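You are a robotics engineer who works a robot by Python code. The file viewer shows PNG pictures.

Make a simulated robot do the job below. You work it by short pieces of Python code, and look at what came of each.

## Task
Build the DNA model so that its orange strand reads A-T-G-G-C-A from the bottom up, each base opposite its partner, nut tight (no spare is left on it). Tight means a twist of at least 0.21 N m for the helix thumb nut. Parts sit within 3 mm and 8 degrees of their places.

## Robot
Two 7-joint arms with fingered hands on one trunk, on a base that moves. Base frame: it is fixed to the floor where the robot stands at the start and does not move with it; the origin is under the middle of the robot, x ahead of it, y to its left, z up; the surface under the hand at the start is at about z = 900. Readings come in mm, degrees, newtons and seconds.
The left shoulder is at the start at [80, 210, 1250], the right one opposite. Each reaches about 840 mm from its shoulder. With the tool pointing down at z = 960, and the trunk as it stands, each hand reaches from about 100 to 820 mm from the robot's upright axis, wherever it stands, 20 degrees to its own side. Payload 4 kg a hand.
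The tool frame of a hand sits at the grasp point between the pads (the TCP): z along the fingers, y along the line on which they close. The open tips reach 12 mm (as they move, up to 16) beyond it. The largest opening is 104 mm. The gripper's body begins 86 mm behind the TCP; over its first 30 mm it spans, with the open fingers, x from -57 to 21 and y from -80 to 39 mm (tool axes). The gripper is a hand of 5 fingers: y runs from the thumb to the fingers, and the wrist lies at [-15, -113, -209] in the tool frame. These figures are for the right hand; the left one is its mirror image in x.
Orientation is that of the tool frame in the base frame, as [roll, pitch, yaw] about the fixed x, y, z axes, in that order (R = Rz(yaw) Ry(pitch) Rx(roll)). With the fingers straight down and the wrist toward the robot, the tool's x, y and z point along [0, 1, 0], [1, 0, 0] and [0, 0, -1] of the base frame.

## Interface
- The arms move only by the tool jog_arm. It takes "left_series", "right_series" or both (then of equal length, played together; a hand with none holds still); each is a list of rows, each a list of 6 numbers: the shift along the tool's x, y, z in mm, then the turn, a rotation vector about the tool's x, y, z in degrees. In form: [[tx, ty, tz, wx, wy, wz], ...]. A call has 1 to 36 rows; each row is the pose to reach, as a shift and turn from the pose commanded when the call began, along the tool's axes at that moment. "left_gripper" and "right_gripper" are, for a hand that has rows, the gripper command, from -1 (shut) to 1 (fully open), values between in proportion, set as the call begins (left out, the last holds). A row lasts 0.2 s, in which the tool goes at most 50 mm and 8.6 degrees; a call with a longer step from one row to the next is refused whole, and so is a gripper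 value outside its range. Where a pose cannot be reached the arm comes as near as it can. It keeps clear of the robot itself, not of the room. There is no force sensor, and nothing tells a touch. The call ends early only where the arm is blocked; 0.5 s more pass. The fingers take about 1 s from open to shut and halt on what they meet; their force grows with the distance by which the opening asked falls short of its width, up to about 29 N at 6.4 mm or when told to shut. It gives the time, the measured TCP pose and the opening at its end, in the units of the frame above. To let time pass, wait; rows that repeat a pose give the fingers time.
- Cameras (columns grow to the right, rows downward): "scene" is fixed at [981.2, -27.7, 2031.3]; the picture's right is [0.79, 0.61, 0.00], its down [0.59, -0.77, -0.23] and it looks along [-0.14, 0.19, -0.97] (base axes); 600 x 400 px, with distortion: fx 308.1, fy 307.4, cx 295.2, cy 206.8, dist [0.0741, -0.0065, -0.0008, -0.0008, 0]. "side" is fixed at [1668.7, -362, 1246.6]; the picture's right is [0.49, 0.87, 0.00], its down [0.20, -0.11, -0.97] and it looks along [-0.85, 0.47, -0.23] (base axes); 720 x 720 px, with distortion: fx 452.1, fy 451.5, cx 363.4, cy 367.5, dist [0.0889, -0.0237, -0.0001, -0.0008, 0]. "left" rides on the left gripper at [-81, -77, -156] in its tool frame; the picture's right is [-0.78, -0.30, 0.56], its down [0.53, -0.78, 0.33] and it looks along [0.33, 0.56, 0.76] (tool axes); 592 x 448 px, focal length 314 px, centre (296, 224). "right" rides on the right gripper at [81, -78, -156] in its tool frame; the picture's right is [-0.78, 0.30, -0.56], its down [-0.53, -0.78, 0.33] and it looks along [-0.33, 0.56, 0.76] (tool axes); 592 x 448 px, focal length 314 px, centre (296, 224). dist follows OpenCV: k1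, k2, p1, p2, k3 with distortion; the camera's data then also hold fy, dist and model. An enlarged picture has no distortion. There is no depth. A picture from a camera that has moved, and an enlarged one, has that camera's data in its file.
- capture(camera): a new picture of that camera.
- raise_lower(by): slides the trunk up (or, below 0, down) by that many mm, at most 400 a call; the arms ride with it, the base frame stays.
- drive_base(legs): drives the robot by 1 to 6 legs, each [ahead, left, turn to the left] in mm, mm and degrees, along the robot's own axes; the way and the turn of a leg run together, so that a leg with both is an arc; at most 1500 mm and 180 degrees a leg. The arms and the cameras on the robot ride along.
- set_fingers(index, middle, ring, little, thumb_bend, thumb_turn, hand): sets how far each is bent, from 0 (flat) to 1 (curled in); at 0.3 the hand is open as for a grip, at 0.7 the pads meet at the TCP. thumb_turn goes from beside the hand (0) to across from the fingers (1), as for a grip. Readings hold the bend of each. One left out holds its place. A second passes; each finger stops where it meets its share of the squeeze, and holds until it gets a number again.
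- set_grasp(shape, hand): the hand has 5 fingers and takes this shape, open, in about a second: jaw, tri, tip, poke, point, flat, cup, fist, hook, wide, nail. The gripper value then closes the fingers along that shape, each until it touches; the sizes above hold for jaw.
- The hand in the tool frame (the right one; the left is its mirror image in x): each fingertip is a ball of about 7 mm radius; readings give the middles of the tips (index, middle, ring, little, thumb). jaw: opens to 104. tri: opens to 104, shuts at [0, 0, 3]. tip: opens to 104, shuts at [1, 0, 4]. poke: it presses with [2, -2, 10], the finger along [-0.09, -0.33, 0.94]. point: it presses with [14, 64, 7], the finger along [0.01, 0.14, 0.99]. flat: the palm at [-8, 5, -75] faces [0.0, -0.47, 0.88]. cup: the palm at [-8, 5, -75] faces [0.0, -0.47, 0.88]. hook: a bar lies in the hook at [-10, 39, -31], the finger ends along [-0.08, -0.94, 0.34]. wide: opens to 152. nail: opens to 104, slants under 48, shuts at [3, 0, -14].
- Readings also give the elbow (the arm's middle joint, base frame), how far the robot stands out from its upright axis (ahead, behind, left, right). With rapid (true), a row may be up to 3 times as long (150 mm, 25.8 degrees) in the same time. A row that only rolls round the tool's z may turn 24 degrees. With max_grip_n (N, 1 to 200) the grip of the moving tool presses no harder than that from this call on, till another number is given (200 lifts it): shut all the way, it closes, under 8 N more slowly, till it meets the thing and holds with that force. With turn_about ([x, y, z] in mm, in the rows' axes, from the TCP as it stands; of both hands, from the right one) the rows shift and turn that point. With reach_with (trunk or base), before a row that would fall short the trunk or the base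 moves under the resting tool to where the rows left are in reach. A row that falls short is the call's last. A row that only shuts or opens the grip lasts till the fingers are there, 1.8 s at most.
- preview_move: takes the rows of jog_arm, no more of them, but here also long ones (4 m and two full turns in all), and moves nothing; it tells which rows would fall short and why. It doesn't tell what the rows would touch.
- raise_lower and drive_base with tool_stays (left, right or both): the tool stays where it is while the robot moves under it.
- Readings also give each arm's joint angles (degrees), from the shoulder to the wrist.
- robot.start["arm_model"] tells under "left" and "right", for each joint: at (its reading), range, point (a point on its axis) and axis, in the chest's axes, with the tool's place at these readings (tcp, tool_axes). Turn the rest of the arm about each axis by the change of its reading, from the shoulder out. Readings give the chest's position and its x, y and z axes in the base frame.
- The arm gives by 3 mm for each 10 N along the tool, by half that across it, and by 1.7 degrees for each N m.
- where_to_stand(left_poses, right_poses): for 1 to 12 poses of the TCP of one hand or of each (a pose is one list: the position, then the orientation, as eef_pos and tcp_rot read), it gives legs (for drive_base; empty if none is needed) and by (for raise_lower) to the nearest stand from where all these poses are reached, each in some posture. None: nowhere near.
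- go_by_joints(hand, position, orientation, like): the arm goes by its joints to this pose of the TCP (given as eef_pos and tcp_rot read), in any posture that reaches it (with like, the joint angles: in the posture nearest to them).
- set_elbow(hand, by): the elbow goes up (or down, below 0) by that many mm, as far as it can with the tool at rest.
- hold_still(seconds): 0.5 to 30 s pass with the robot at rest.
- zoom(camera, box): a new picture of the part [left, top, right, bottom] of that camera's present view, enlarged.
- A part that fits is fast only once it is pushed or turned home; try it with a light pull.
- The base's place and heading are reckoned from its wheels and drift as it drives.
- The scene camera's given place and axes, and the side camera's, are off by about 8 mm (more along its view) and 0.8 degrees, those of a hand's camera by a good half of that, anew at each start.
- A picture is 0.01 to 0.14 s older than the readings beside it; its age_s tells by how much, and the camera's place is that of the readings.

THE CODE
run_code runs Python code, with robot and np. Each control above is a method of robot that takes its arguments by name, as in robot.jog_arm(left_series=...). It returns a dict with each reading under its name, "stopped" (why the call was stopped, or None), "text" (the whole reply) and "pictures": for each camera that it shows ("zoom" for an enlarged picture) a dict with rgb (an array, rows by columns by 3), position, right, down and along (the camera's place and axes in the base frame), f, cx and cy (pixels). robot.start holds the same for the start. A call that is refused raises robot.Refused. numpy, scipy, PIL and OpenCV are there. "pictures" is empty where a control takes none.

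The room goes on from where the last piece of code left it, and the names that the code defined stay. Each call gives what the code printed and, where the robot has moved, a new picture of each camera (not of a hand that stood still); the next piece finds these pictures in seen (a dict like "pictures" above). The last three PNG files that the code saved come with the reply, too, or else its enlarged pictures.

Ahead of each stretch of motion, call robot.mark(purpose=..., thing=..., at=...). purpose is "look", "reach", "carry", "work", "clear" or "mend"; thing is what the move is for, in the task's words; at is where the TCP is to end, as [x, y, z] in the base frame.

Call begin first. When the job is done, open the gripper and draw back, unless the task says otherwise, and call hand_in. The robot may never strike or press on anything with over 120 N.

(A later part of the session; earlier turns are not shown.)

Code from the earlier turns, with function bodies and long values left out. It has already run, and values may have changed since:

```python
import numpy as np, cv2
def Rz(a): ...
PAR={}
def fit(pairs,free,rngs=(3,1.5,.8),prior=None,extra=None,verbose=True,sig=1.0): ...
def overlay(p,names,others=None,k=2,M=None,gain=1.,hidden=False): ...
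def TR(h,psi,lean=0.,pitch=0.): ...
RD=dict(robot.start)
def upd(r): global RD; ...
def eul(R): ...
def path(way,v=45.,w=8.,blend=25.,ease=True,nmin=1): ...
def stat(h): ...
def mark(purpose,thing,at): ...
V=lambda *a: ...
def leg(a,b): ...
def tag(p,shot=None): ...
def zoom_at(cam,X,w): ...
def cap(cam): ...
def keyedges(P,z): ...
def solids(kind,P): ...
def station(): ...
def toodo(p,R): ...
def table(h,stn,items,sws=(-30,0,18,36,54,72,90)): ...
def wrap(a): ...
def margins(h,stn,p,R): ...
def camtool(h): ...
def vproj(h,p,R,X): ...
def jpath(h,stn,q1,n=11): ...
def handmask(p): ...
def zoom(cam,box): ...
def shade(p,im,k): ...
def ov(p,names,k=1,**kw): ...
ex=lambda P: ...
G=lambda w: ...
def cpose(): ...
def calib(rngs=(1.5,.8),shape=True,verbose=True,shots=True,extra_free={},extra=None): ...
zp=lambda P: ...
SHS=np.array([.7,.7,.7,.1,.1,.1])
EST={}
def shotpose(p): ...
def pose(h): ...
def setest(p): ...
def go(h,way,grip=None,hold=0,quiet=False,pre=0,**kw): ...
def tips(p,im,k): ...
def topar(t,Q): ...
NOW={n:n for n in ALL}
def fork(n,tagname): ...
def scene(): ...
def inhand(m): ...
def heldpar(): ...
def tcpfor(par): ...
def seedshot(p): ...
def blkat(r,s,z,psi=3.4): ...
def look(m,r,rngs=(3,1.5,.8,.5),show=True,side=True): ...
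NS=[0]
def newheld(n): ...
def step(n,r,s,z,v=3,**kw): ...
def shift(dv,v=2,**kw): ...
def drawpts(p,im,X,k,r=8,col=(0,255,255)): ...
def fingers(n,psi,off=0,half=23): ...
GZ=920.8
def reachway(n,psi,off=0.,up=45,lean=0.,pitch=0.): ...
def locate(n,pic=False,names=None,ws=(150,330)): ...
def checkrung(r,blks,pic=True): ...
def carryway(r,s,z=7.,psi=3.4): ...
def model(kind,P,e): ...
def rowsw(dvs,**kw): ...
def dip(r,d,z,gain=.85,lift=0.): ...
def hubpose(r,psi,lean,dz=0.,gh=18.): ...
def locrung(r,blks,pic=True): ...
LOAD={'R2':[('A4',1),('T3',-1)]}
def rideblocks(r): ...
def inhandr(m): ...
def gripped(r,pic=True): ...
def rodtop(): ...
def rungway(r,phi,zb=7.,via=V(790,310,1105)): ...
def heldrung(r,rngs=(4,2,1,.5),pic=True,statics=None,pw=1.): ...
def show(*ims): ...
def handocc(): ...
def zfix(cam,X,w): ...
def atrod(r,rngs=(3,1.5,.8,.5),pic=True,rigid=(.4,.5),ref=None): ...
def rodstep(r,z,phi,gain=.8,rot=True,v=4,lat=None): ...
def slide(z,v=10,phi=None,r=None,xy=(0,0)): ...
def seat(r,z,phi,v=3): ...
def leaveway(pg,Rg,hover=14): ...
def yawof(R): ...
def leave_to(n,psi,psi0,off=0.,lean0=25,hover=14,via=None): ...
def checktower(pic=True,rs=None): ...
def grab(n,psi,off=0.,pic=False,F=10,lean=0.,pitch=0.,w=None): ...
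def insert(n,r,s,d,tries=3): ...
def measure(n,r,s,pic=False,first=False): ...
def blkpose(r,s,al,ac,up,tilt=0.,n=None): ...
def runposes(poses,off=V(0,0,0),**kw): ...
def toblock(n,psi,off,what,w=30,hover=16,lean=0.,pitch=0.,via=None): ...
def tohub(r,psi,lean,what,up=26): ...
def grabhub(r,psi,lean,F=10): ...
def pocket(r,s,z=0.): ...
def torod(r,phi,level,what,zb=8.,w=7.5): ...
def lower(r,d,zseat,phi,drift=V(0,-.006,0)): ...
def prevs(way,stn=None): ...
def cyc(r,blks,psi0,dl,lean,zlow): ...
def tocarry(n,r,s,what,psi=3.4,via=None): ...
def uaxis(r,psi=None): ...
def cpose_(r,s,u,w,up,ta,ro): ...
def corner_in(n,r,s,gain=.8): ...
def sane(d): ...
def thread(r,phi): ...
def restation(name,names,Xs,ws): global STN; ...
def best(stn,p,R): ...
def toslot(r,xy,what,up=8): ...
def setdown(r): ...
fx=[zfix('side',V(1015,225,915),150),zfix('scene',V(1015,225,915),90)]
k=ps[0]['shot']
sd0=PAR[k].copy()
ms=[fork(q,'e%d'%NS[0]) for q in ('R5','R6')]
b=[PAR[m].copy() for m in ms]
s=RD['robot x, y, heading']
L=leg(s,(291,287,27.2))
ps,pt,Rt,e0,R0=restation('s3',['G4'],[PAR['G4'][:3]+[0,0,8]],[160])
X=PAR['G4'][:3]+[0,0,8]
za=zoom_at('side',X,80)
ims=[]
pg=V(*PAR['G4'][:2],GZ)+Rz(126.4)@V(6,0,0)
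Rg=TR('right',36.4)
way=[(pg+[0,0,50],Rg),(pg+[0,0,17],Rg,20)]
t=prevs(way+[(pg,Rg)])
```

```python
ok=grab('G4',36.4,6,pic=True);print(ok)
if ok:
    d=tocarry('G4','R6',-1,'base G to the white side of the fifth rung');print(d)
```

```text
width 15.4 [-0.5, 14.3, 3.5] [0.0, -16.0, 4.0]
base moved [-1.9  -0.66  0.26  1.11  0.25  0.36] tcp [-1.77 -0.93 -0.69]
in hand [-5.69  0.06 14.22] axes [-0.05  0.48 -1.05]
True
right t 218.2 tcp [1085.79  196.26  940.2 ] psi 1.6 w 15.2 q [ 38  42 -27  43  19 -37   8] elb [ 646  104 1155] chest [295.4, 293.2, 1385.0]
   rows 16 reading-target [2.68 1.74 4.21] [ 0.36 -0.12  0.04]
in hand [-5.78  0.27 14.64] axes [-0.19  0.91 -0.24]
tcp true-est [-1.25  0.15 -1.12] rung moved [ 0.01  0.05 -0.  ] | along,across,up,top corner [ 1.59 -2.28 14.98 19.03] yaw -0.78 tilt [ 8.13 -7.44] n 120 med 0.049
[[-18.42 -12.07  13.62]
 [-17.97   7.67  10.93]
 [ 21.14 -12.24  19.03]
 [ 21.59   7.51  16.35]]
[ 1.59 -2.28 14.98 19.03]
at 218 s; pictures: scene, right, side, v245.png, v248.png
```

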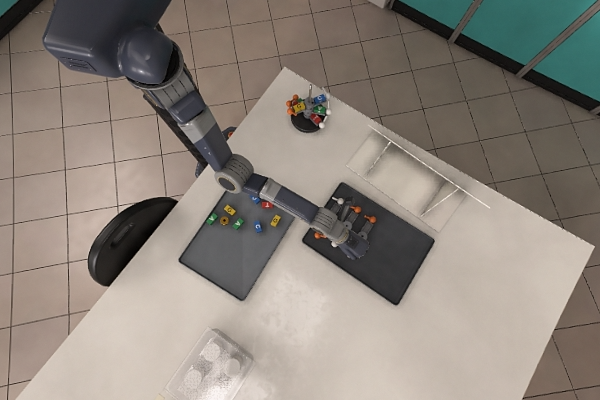

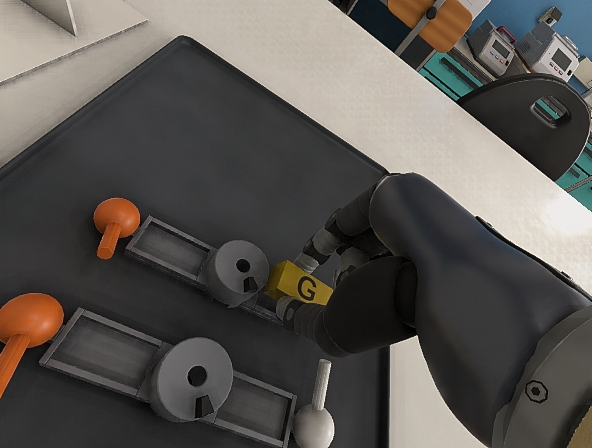

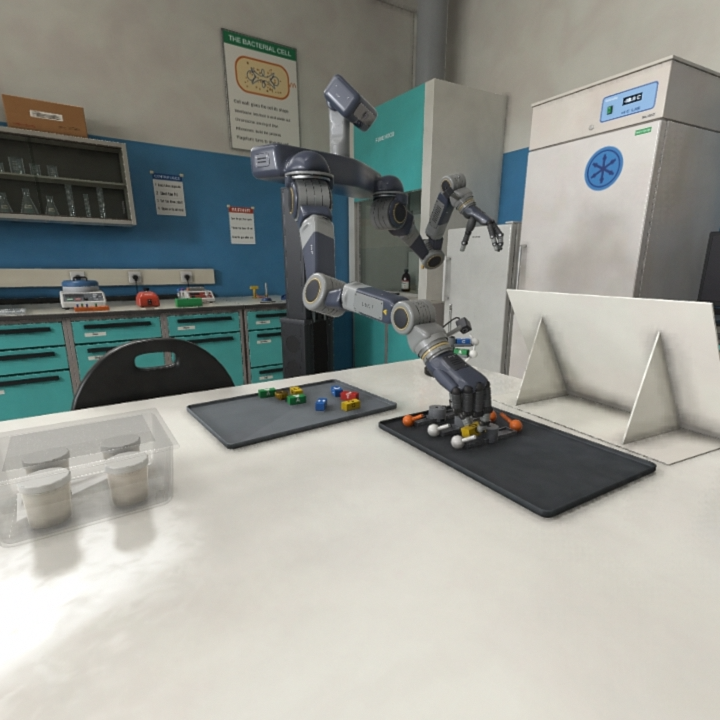

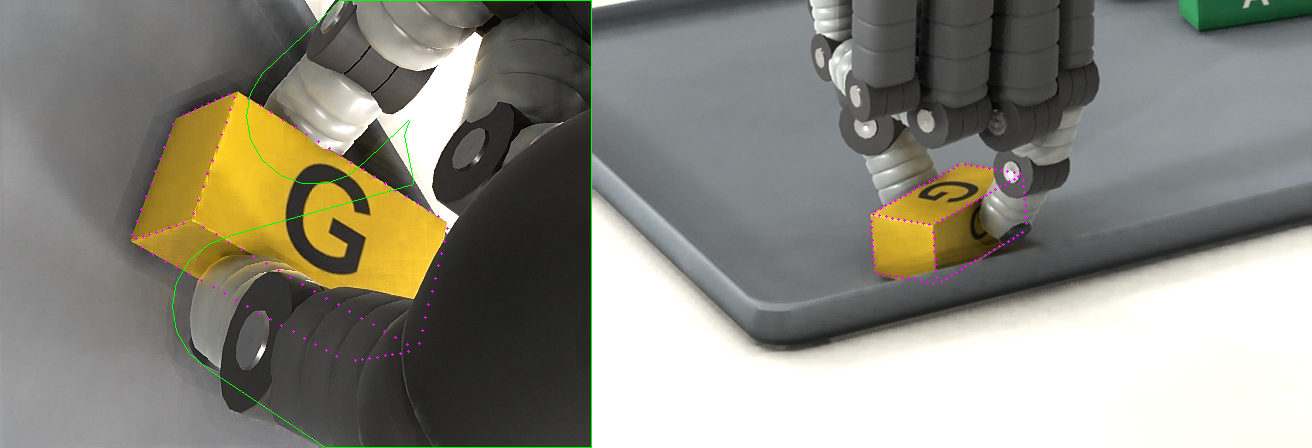

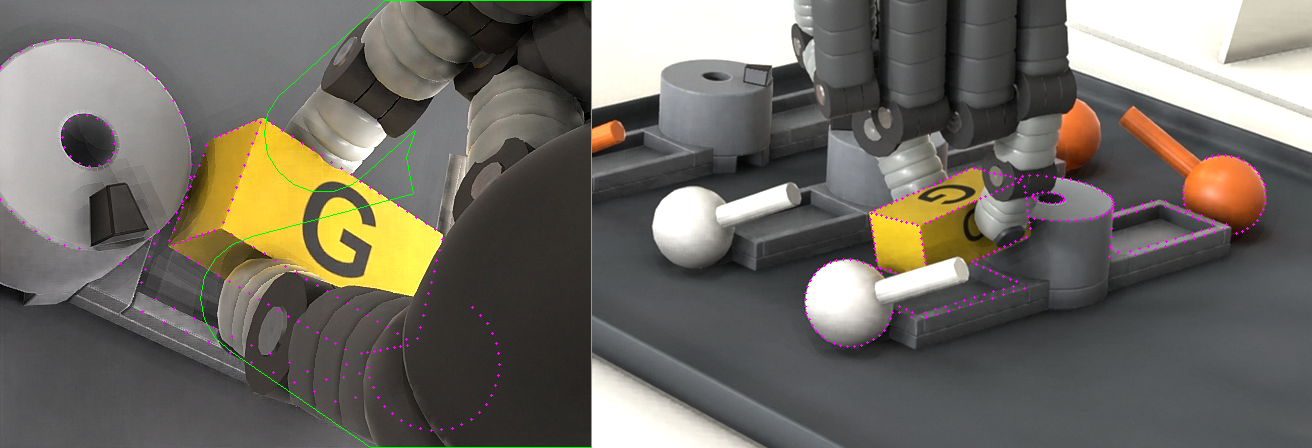

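```python
print(sane(d));d=corner_in('G4','R6',-1);print(d)
```

```text
True
cmd [ -0.43  -0.32 -15.29] [-8.18  7.38  0.78] [32.8, 48.9, -29.1, 33.0, 13.9, -42.0, 11.6]
in hand [-5.48  0.11 14.59] axes [-0.2   1.42  0.17]
tcp true-est [-1.01 -0.56  0.29] rung moved [-0.69 -0.98 -0.7 ] | along,across,up,top corner [0.01 0.09 0.54 0.7 ] yaw 0.40 tilt [0.42 0.08] n 77 med 0.038
[0.01 0.09 0.54 0.7 ]
at 220 s; pictures: scene, right, side, v251.png
```

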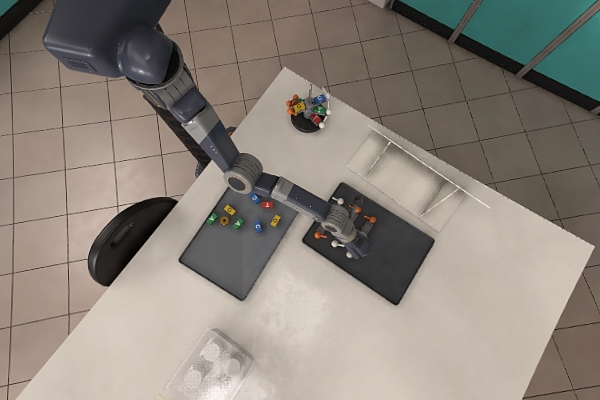

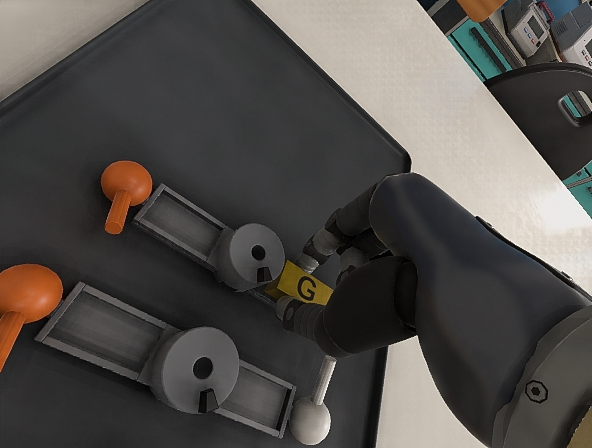

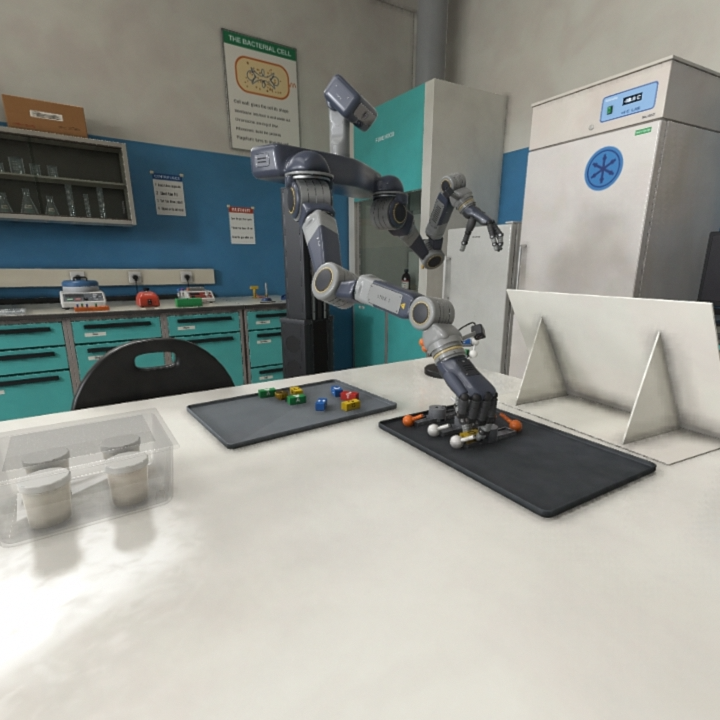

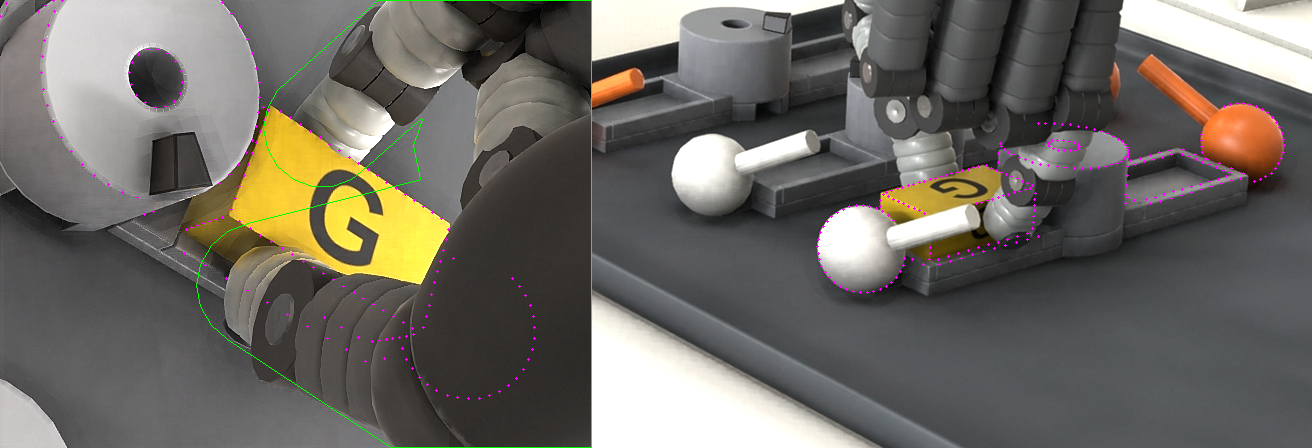

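```python
LOAD['R6']=[('G4',-1)]
psi=PAR['G2'][3]-90
toblock('G2',psi,-2,'base G',hover=17);print(pose('right')[0]-V(*PAR['G2'][:2],GZ))
```

```text
right t 224.5 tcp [798.92  85.91 937.8 ] psi 8.9 w 30.3 q [ 72  -7 -20 104  19 -66 -36] elb [ 418  174 1090] chest [294.9, 293.8, 1383.9]
   rows 14 reading-target [ 1.74 -1.48 -0.2 ] [-0.17 -0.23  0.05]
tcp true-est [ 0.63  0.04 -1.04] [-0.1  -0.13 -0.1 ] shot [-1.65  0.1   0.14  0.01  0.08 -0.01] sd [0.39, 0.35, 0.31] med 0.066
[ 0.94 -1.93 15.96]
at 225 s; pictures: scene, right, side, v252.png
```

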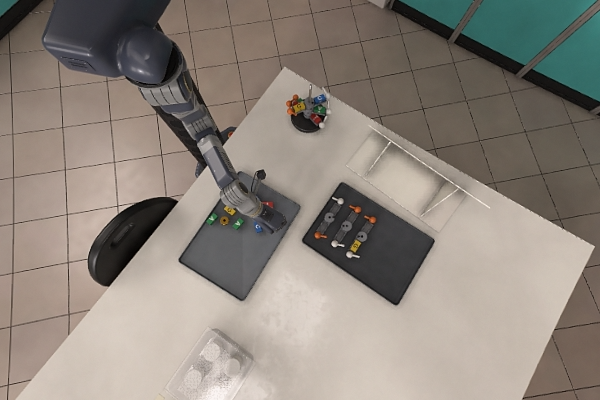

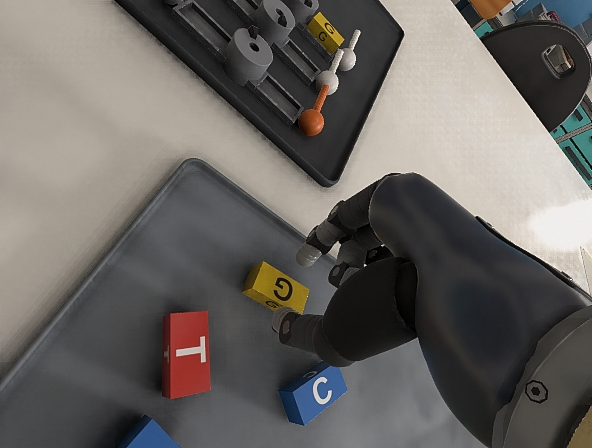

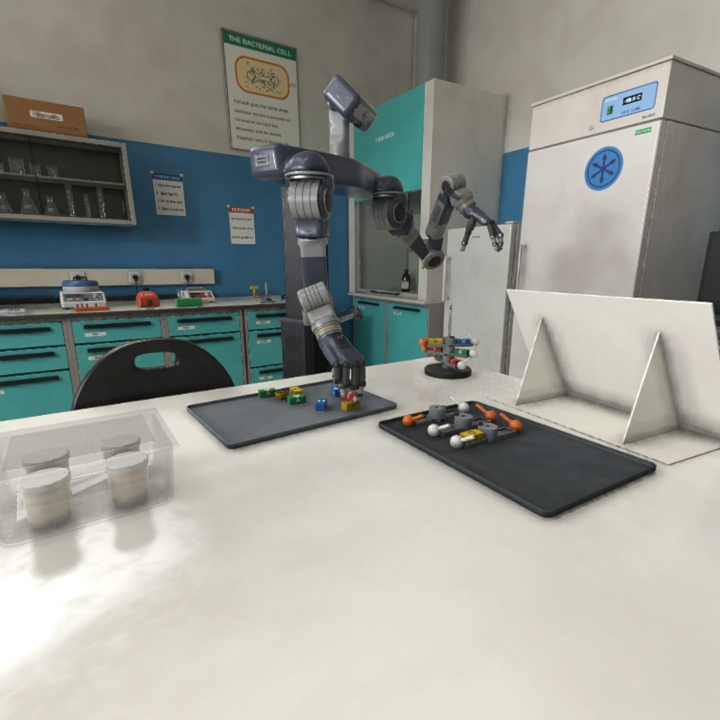

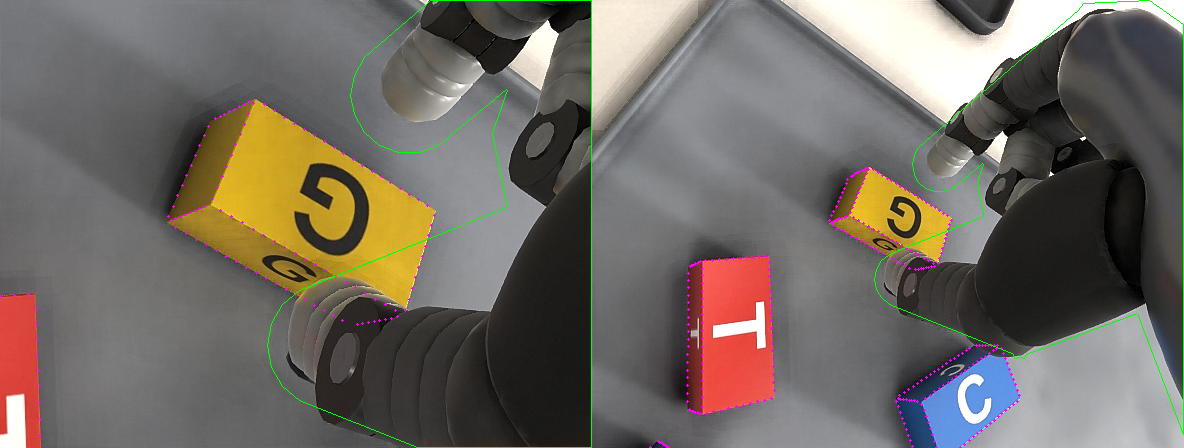

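```python
ok=grab('G2',psi,-2,pic=False);print(ok)
if ok:
    d=tocarry('G2','R5',1,'base G to the orange side of the fourth rung');print(d,sane(d))
```

```text
width 16.8 [1.3, 14.1, 3.0] [-0.1, -16.2, 2.8]
base moved [-0.28  0.15  0.74  2.11  0.25 -0.47] tcp [ 0.   -1.09  0.07]
in hand [ 3.29 -0.09 14.52] axes [ 0.5   0.23 -2.2 ]
True
right t 229.7 tcp [1013.76  266.1   935.25] psi 0.1 w 15.4 q [ 38  30 -38  63   4 -45  30] elb [ 595  106 1120] chest [294.6, 294.3, 1385.1]
   rows 13 reading-target [-0.11  1.43 -0.85] [-0.14 -0.13  0.47]
in hand [ 2.78  0.12 14.8 ] axes [-0.65 -0.36 -0.77]
tcp true-est [-1.33  1.99 -0.71] rung moved [ 0.09 -0.02  0.06] | along,across,up,top corner [ 2.44  0.59 11.28 14.74] yaw -1.07 tilt [ 6.88 -6.38] n 140 med 0.068
[[-17.64  -9.07  10.1 ]
 [-17.14  10.73   7.82]
 [ 22.02  -9.54  14.74]
 [ 22.52  10.25  12.46]]
[ 2.44  0.59 11.28 14.74] True
at 230 s; pictures: scene, right, side, v256.png
```

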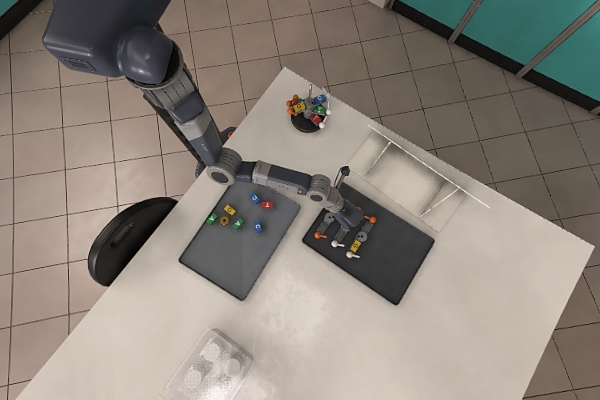

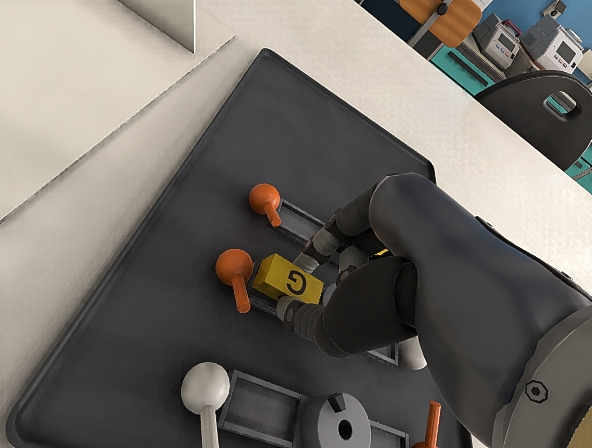

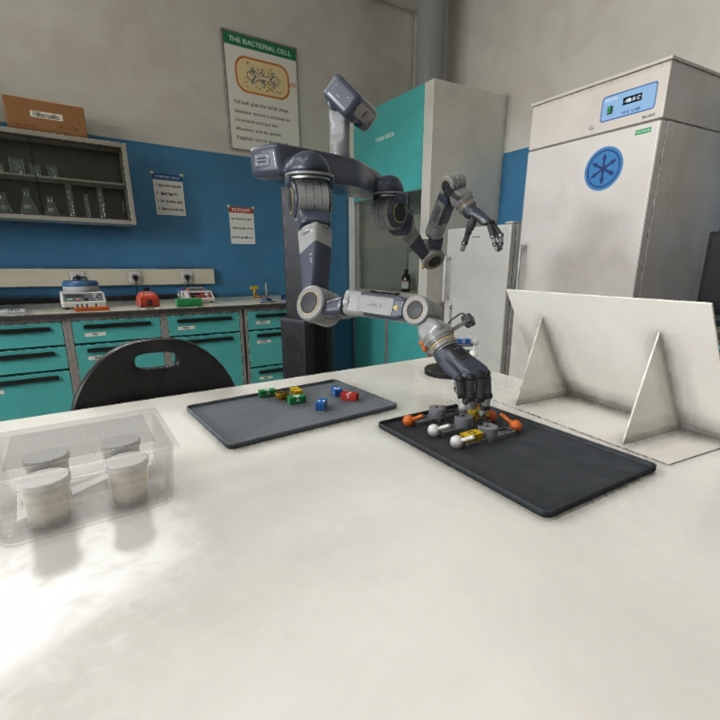

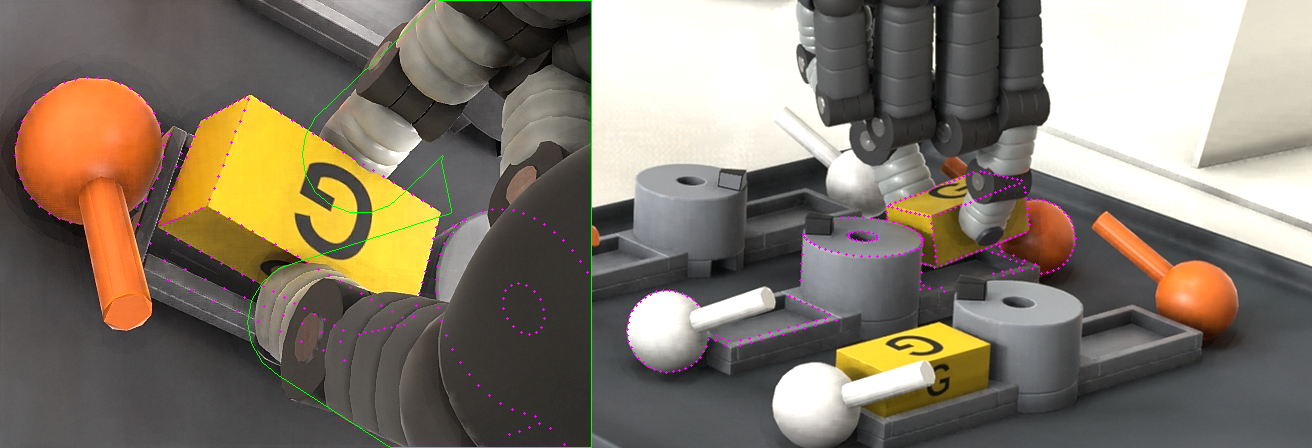

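```python
d=corner_in('G2','R5',1);print(d)
for n in ('C2','C1'):
    for psi in (PAR[n][3]-90,PAR[n][3]-270):
        for lean,pitch in ((0,0),):
            table('right',station(),[('%s %.0f'%(n,psi),V(*PAR[n][:2],GZ),TR('right',psi,lean,pitch))],sws=(-54,-36,-18,0,18,36,54))
            w=reachway(n,psi);p0,R0=pose('right');w.insert(1,((w[0][0]+w[1][0])/2,TR('right',psi/2)));print(prevs(w))
```

```text
cmd [  1.71  -1.23 -10.51] [-6.94  6.31  1.07] [34.0, 36.5, -38.4, 55.8, 4.7, -51.6, 29.5]
in hand [ 2.97 -0.02 14.37] axes [-0.58 -0.36 -0.75]
tcp true-est [-0.35 -0.16 -0.07] rung moved [-0.57 -0.91  0.43] | along,across,up,top corner [0.43 0.25 0.56 0.64] yaw -0.54 tilt [ 0.15 -0.12] n 74 med 0.025
[0.43 0.25 0.56 0.64]
C2 55
    sw -54 m 9 cl 139 [  10   40   97   86  -11 -106 -128] [ 643  222 1156]
    sw -36 m 8 cl 154 [   9   28   85   86    6 -107 -115] [ 589  205 1118]
    sw -18 m 11 cl 136 [  19   16   63   86   22 -104 -103] [ 534  172 1094]
    sw 0 m 17 cl 98 [ 69   9   0  86  37 -98 -92] [ 485  125 1086]
    sw 18 m -12 cl 57 [119  16 -63  86  51 -89 -84] [ 445   70 1094]
    sw 36 m -21 cl 29 [129  28 -85  86  63 -79 -77] [ 420   11 1118]
    sw 54 m -21 cl 41 [128  40 -97  86  75 -67 -72] [ 410  -45 1156]
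every row is in reach
C2 -125
    sw -54 m 30 cl 67 [-24  41  92  81 -79 -84  96] [ 571  309 1158]
    sw -36 m 19 cl 111 [-22  29  76  81 -65 -95 100] [ 542  263 1121]
    sw -18 m 10 cl 138 [  -9   19   51   81  -50 -105  106] [ 523  206 1097]
    sw 0 m 2 cl 130 [  30   13    0   81  -33 -113  115] [ 515  141 1089]
    sw 18 m -2 cl 92 [  68   19  -51   81  -14 -117  127] [ 519   76 1097]
    sw 36 m -3 cl 63 [  81   29  -76   81    5 -118  140] [ 535   17 1121]
    sw 54 m 0 cl 84 [  83   41  -92   81   25 -115  152] [ 561  -30 1158]
every row is in reach
C1 79
    sw -54 m 0 cl 83 [ -13   39  114   98  -18 -114 -149] [ 601  284 1157]
    sw -36 m -1 cl 113 [ -22   26  110   98    1 -116 -135] [ 540  262 1120]
    sw -18 m 1 cl 137 [ -36   14  111   98   19 -114 -120] [ 482  221 1095]
    sw 0 m -32 cl 115 [-117    4  180   98   35 -108 -107] [ 433  165 1087]
    sw 18 m -54 cl 77 [ 162   14 -111   98   50  -99  -97] [ 397   99 1095]
    sw 36 m -40 cl 49 [ 148   26 -110   98   62  -87  -89] [ 379   31 1120]
    sw 54 m -31 cl 46 [ 139   39 -114   98   73  -75  -84] [ 379  -34 1157]
every row is in reach
C1 -101
    sw -54 m 27 cl 99 [-72  39 119 101 -72 -78  88] [ 413  334 1159]
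    sw -36 m 22 cl 123 [-84  27 118 101 -61 -90  94] [ 394  270 1122]
    sw -18 m 2 cl 139 [-105   15  126  101  -48 -102  102] [ 392  197 1098]
    sw 0 m -64 cl 127 [-171    7  180  101  -34 -111  113] [ 409  123 1090]
    sw 18 m -14 cl 64 [ 122   15 -126  101  -17 -117  127] [ 443   55 1098]
    sw 36 m -3 cl 34 [ 101   27 -118  101    2 -119  142] [ 489   -1 1122]
    sw 54 m 0 cl 73 [  89   39 -119  101   20 -116  157] [ 544  -39 1159]
every row is in reach
at 231 s; pictures: scene, right, side, v259.png
```

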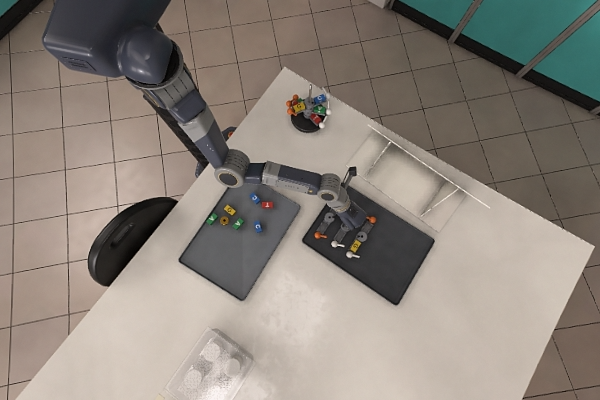

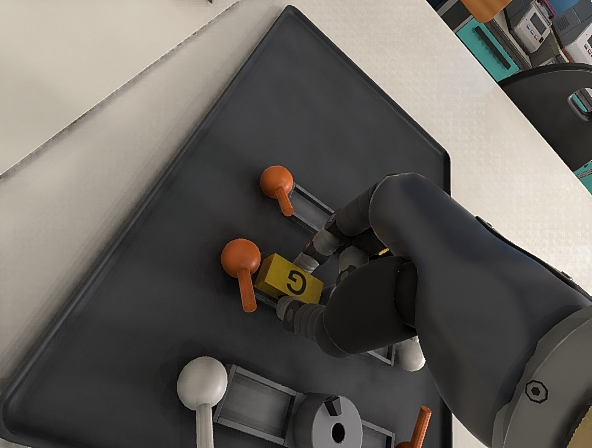

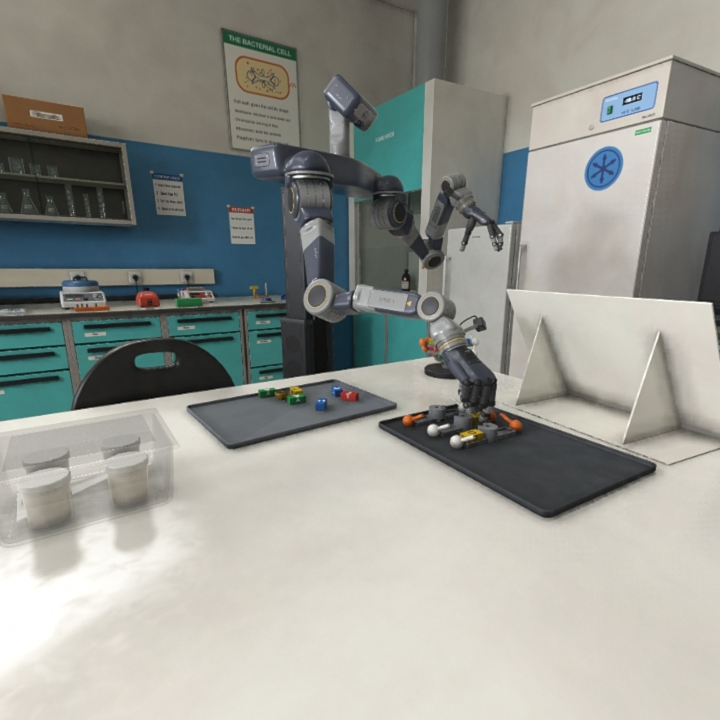

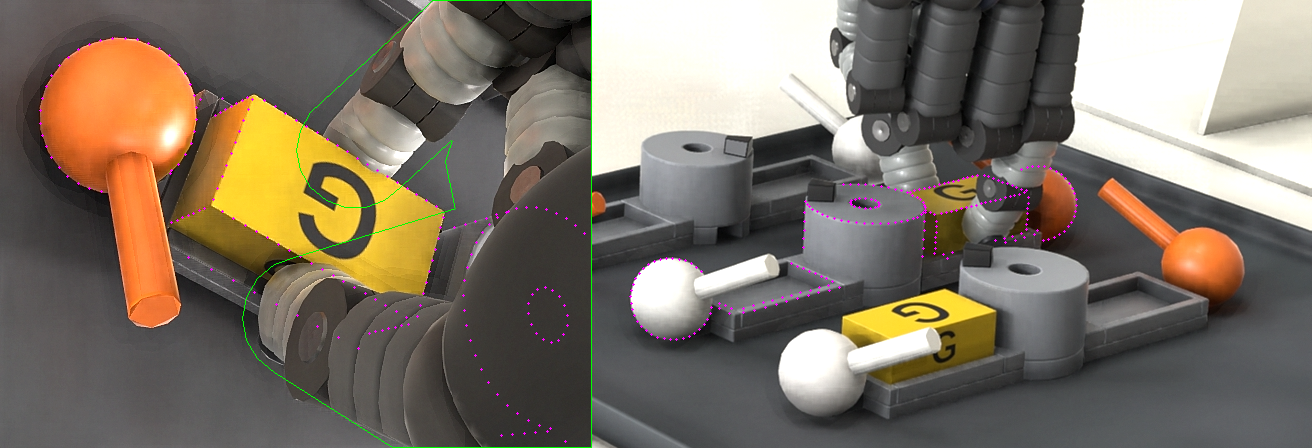

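```python
LOAD['R5']=[('G2',1)]
psi=PAR['C2'][3]-90
toblock('C2',psi,2,'base C',hover=17);print(pose('right')[0]-V(*PAR['C2'][:2],GZ))
```

```text
right t 235.6 tcp [759.13  32.33 937.8 ] psi 55.3 w 30.1 q [ 92  10 -27  89  42 -98 -87] elb [ 471  112 1085] chest [293.7, 293.2, 1385.0]
   rows 15 reading-target [1.95 1.55 0.  ] [-0.14 -0.03 -0.25]
tcp true-est [-0.76  0.55  0.18] [-0.18  0.09 -0.33] shot [-1.99  0.22  1.51 -0.04  0.03 -0.04] sd [0.31, 0.41, 0.27] med 0.085
[-2.4   1.68 17.18]
at 236 s; pictures: scene, right, side, v260.png
```

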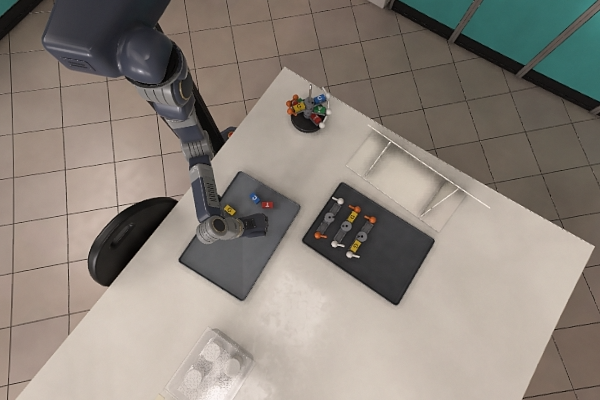

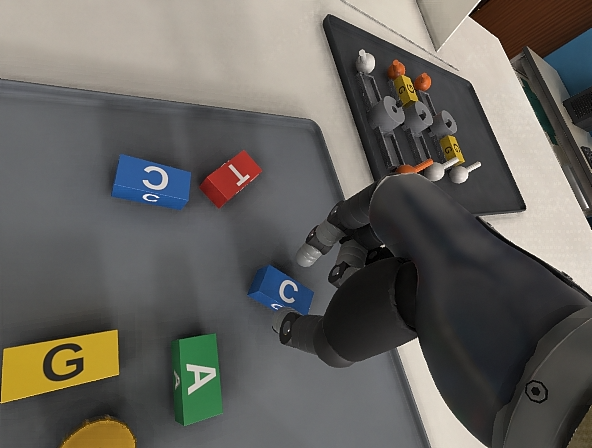

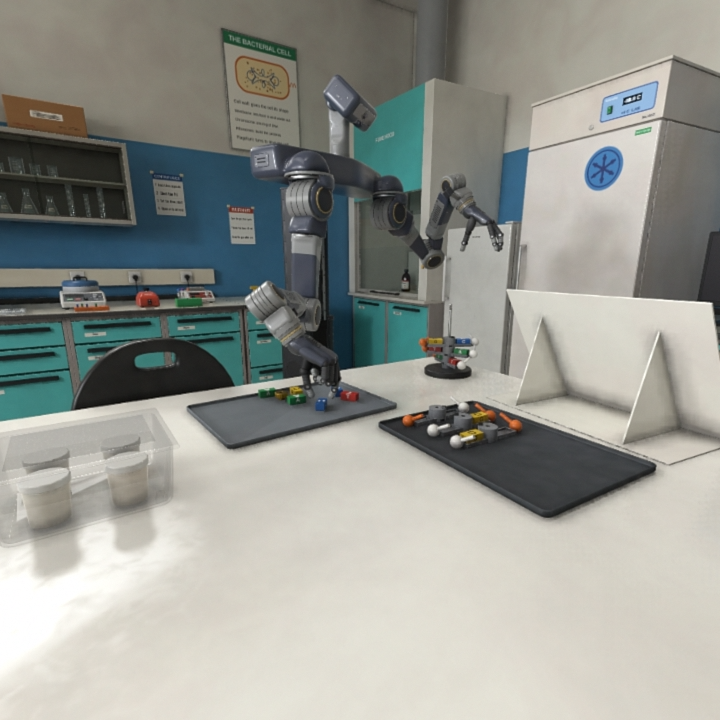

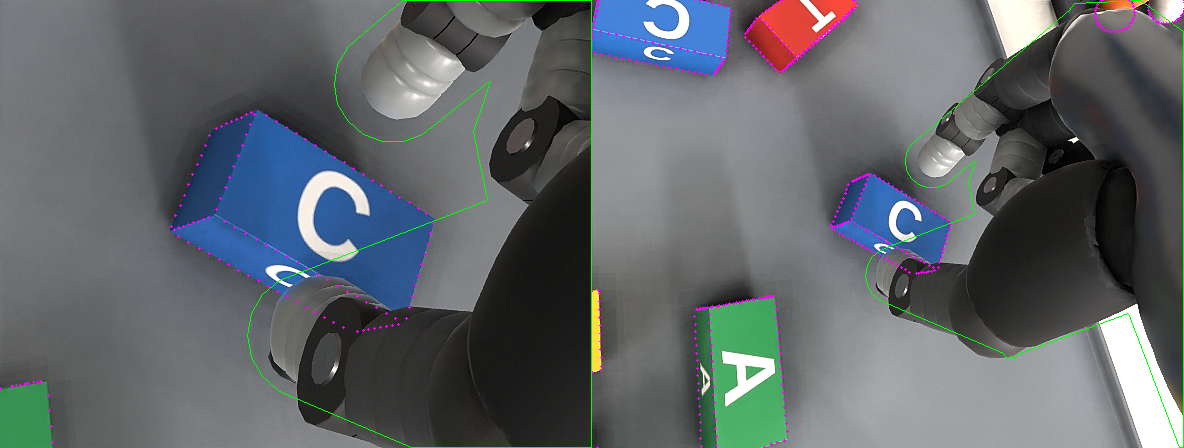

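```python
ok=grab('C2',psi,2,pic=False);print(ok)
if ok:
    d=tocarry('C2','R5',-1,'base C to the white side of the fourth rung');print(d,sane(d))
```

```text
width 15.5 [0.0, 13.3, 4.2] [0.0, -16.6, 2.9]
base moved [-0.5  -0.82  0.49  1.07  0.04  0.13] tcp [ 0.05 -0.76  0.71]
in hand [-1.55 -0.35 15.4 ] axes [-0.01  0.23 -0.99]
True
right t 241.4 tcp [1017.51  186.91  936.73] psi 1.7 w 15.6 q [ 45  28 -28  64  15 -44   7] elb [ 579  100 1112] chest [294.6, 291.9, 1385.7]
   rows 13 reading-target [0.25 1.7  0.07] [0.31 0.14 0.3 ]
in hand [-1.81 -0.55 15.41] axes [-0.43  0.45 -0.9 ]
tcp true-est [ 0.07  1.85 -0.43] rung moved [-0.03  0.02  0.01] | along,across,up,top corner [ 1.43 -0.43 11.8  15.64] yaw 0.14 tilt [ 7.86 -6.89] n 114 med 0.049
[[-18.42 -10.53  10.49]
 [-18.3    9.24   7.95]
 [ 21.17 -10.1   15.64]
 [ 21.29   9.66  13.1 ]]
[ 1.43 -0.43 11.8  15.64] True
at 241 s; pictures: scene, right, side, v264.png
```

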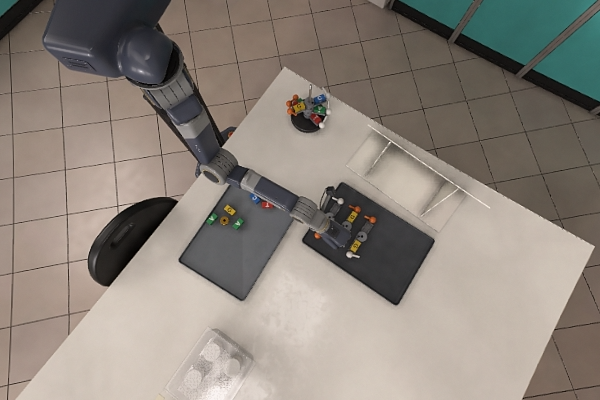

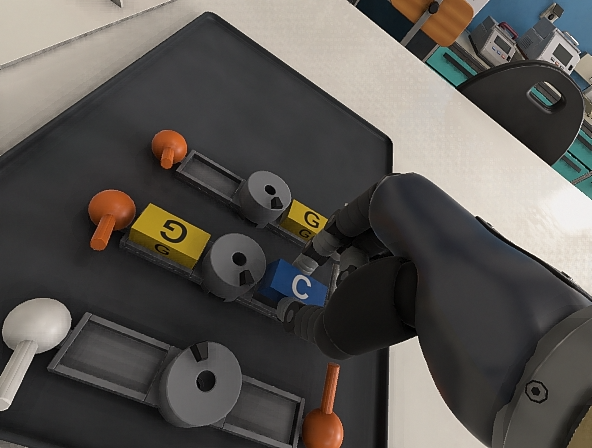

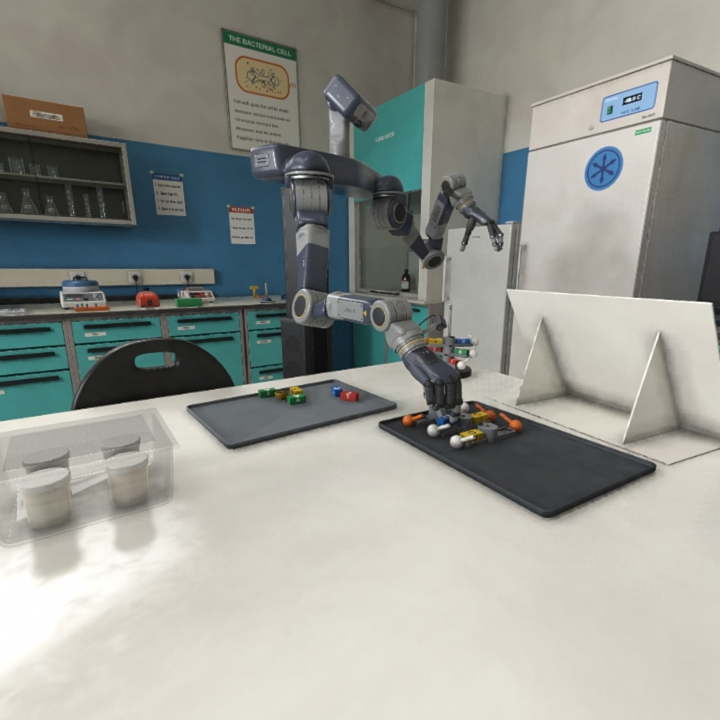

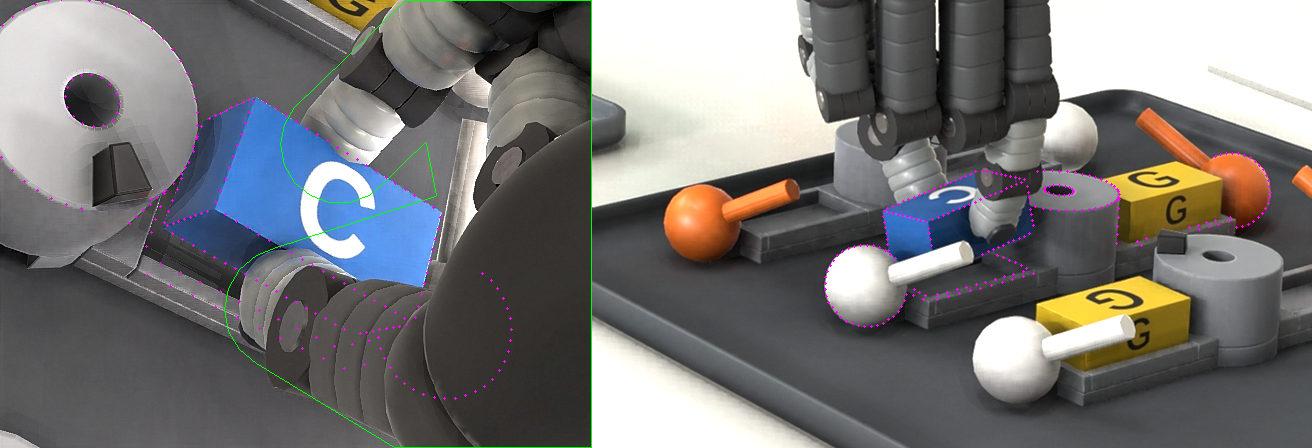

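```python
d=corner_in('C2','R5',-1);print(d)
if d[3]<1.4:
    LOAD['R5']=[('G2',1),('C2',-1)]
    ph,Rh=hubpose('R5',-34,22)
    Z=Rz(277.4-PAR[NOW['R5']][3]);top=PAR[NOW['ST']][:3];off=Z@(ph-PAR[NOW['R5']][:3])
    way=[(ph+[0,0,30],Rh),(V(790,310,1125),Rz(100)@Rh),(top+off+[0,0,222],Z@Rh),(top+off+[0,0,110],Z@Rh)];t=prevs(way);print(t)
    if t.startswith('every'): tohub('R5',-34,22,'fourth rung')
```

```text
cmd [  1.06  -0.09 -11.65] [-7.85  6.9  -0.14] [40.9, 34.0, -31.0, 57.8, 8.1, -51.0, 13.7]
in hand [-1.57 -0.53 15.38] axes [-0.94  0.48 -0.14]
tcp true-est [ 0.28 -0.47  0.98] rung moved [ 0.04 -1.35 -0.48] | along,across,up,top corner [ 0.39 -0.18  1.21  1.3 ] yaw -0.50 tilt [0.06 0.4 ] n 80 med 0.049
[ 0.39 -0.18  1.21  1.3 ]
every row is in reach
right t 246.9 tcp [1015.72  226.01  946.3 ] psi -34.0 w 45.6 q [ 31  27 -21  66 -10 -53  63] elb [ 577  133 1109] chest [294.6, 292.0, 1386.0]
   rows 12 reading-target [0.38 0.12 1.1 ] [-0.26 -0.39  0.3 ]
tcp true-est [0.44 0.14 0.89] rung moved [ 0.09 -0.04 -0.03]
  G2 in pocket [0.51 0.21 0.59] yaw -0.3 [-0.06  0.15]
  C2 in pocket [0.27 0.03 0.48] yaw -0.5 [0.33 0.3 ]
at 247 s; pictures: scene, right, side, v267.png, v269.png
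```

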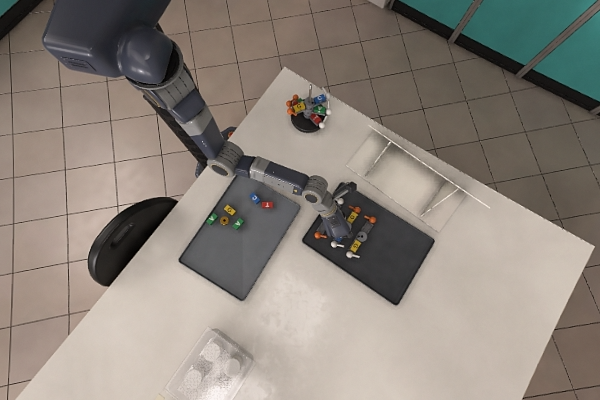

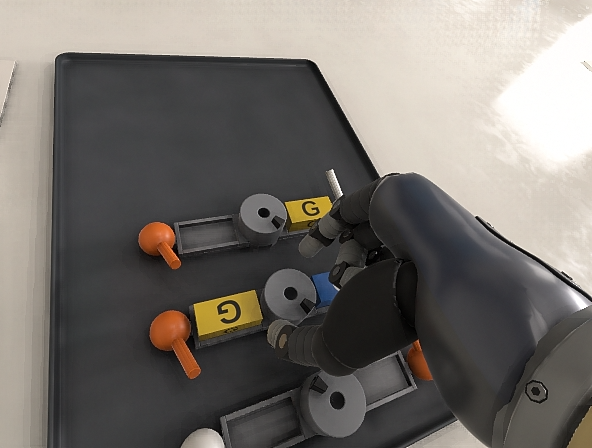

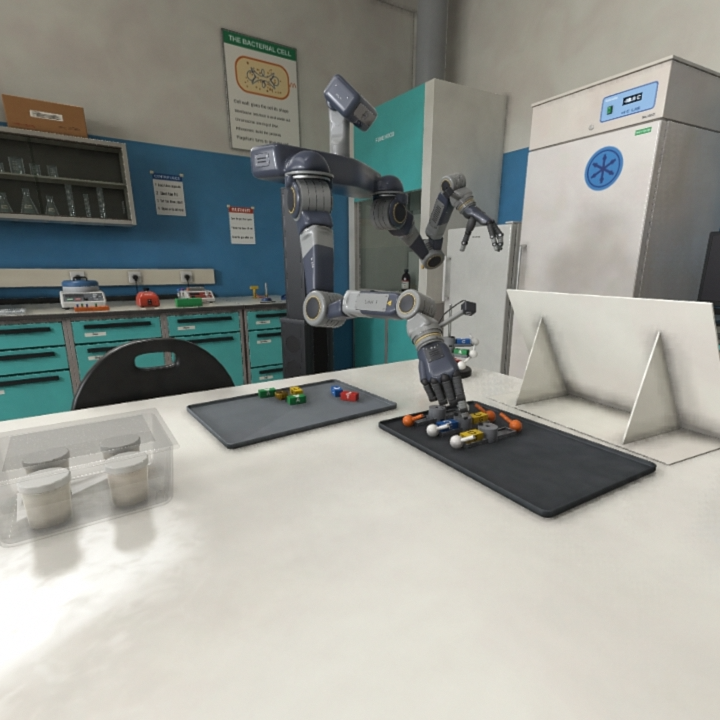

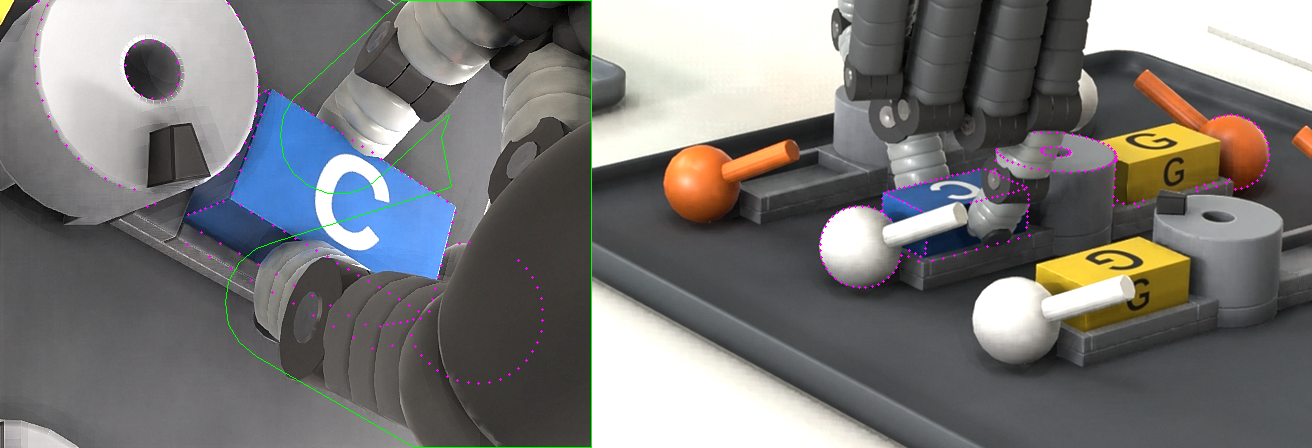

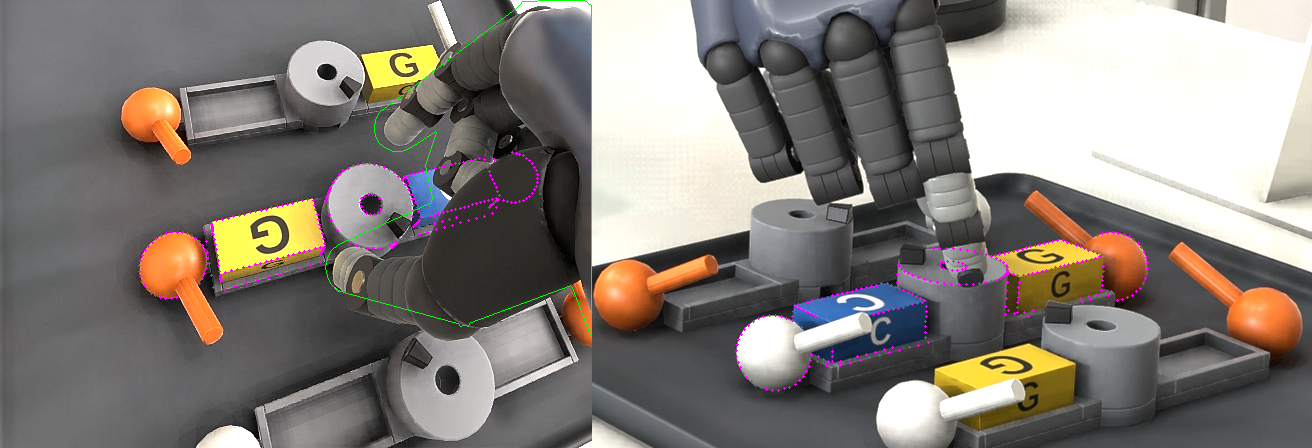

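```python
grabhub('R5',-34,22)
way=rungway('R5',277.4,12);p0,R0=pose('right');print(len(path([(p0,R0)]+way,w=7.3)),[ (w[0].round(),round(yawof(w[1]))) for w in way])
low=tcpfor(np.array([*(PAR[NOW['ST']][:3]+[0,0,110]),277.4,0,0]));print(prevs(way+[low]))
```

```text
29.5 [-0.1, 21.9, 3.4] [-0.5, -23.1, 2.8]
tcp true-est [-1.02 -0.38 -1.05] rung moved [-0.18 -0.09 -0.01  0.18  0.01  0.07] [0.11, 0.07, 0.08, 0.07, 0.07, 0.33]
in hand: hub axis passes tool point [1.06 0.55 2.8 ] axis [ 0.37 -0.   -0.93]
31 [(array([1015.,  226.,  980.]), -34), (array([ 792.,  309., 1125.]), 67), (array([ 664.,  469., 1152.]), 141), (array([ 638.,  504., 1140.]), 150)]
right hand would fall short: row 4, 5 (row 4: joint 6, 7 at its end (1 is at the shoulder); short by 13.0 mm and 86.0 degrees; another posture of the arm reaches the last pose; with reach_with the robot looks for a place from which the rows are in reach)
at 249 s; pictures: scene, right, side, v275.png
```

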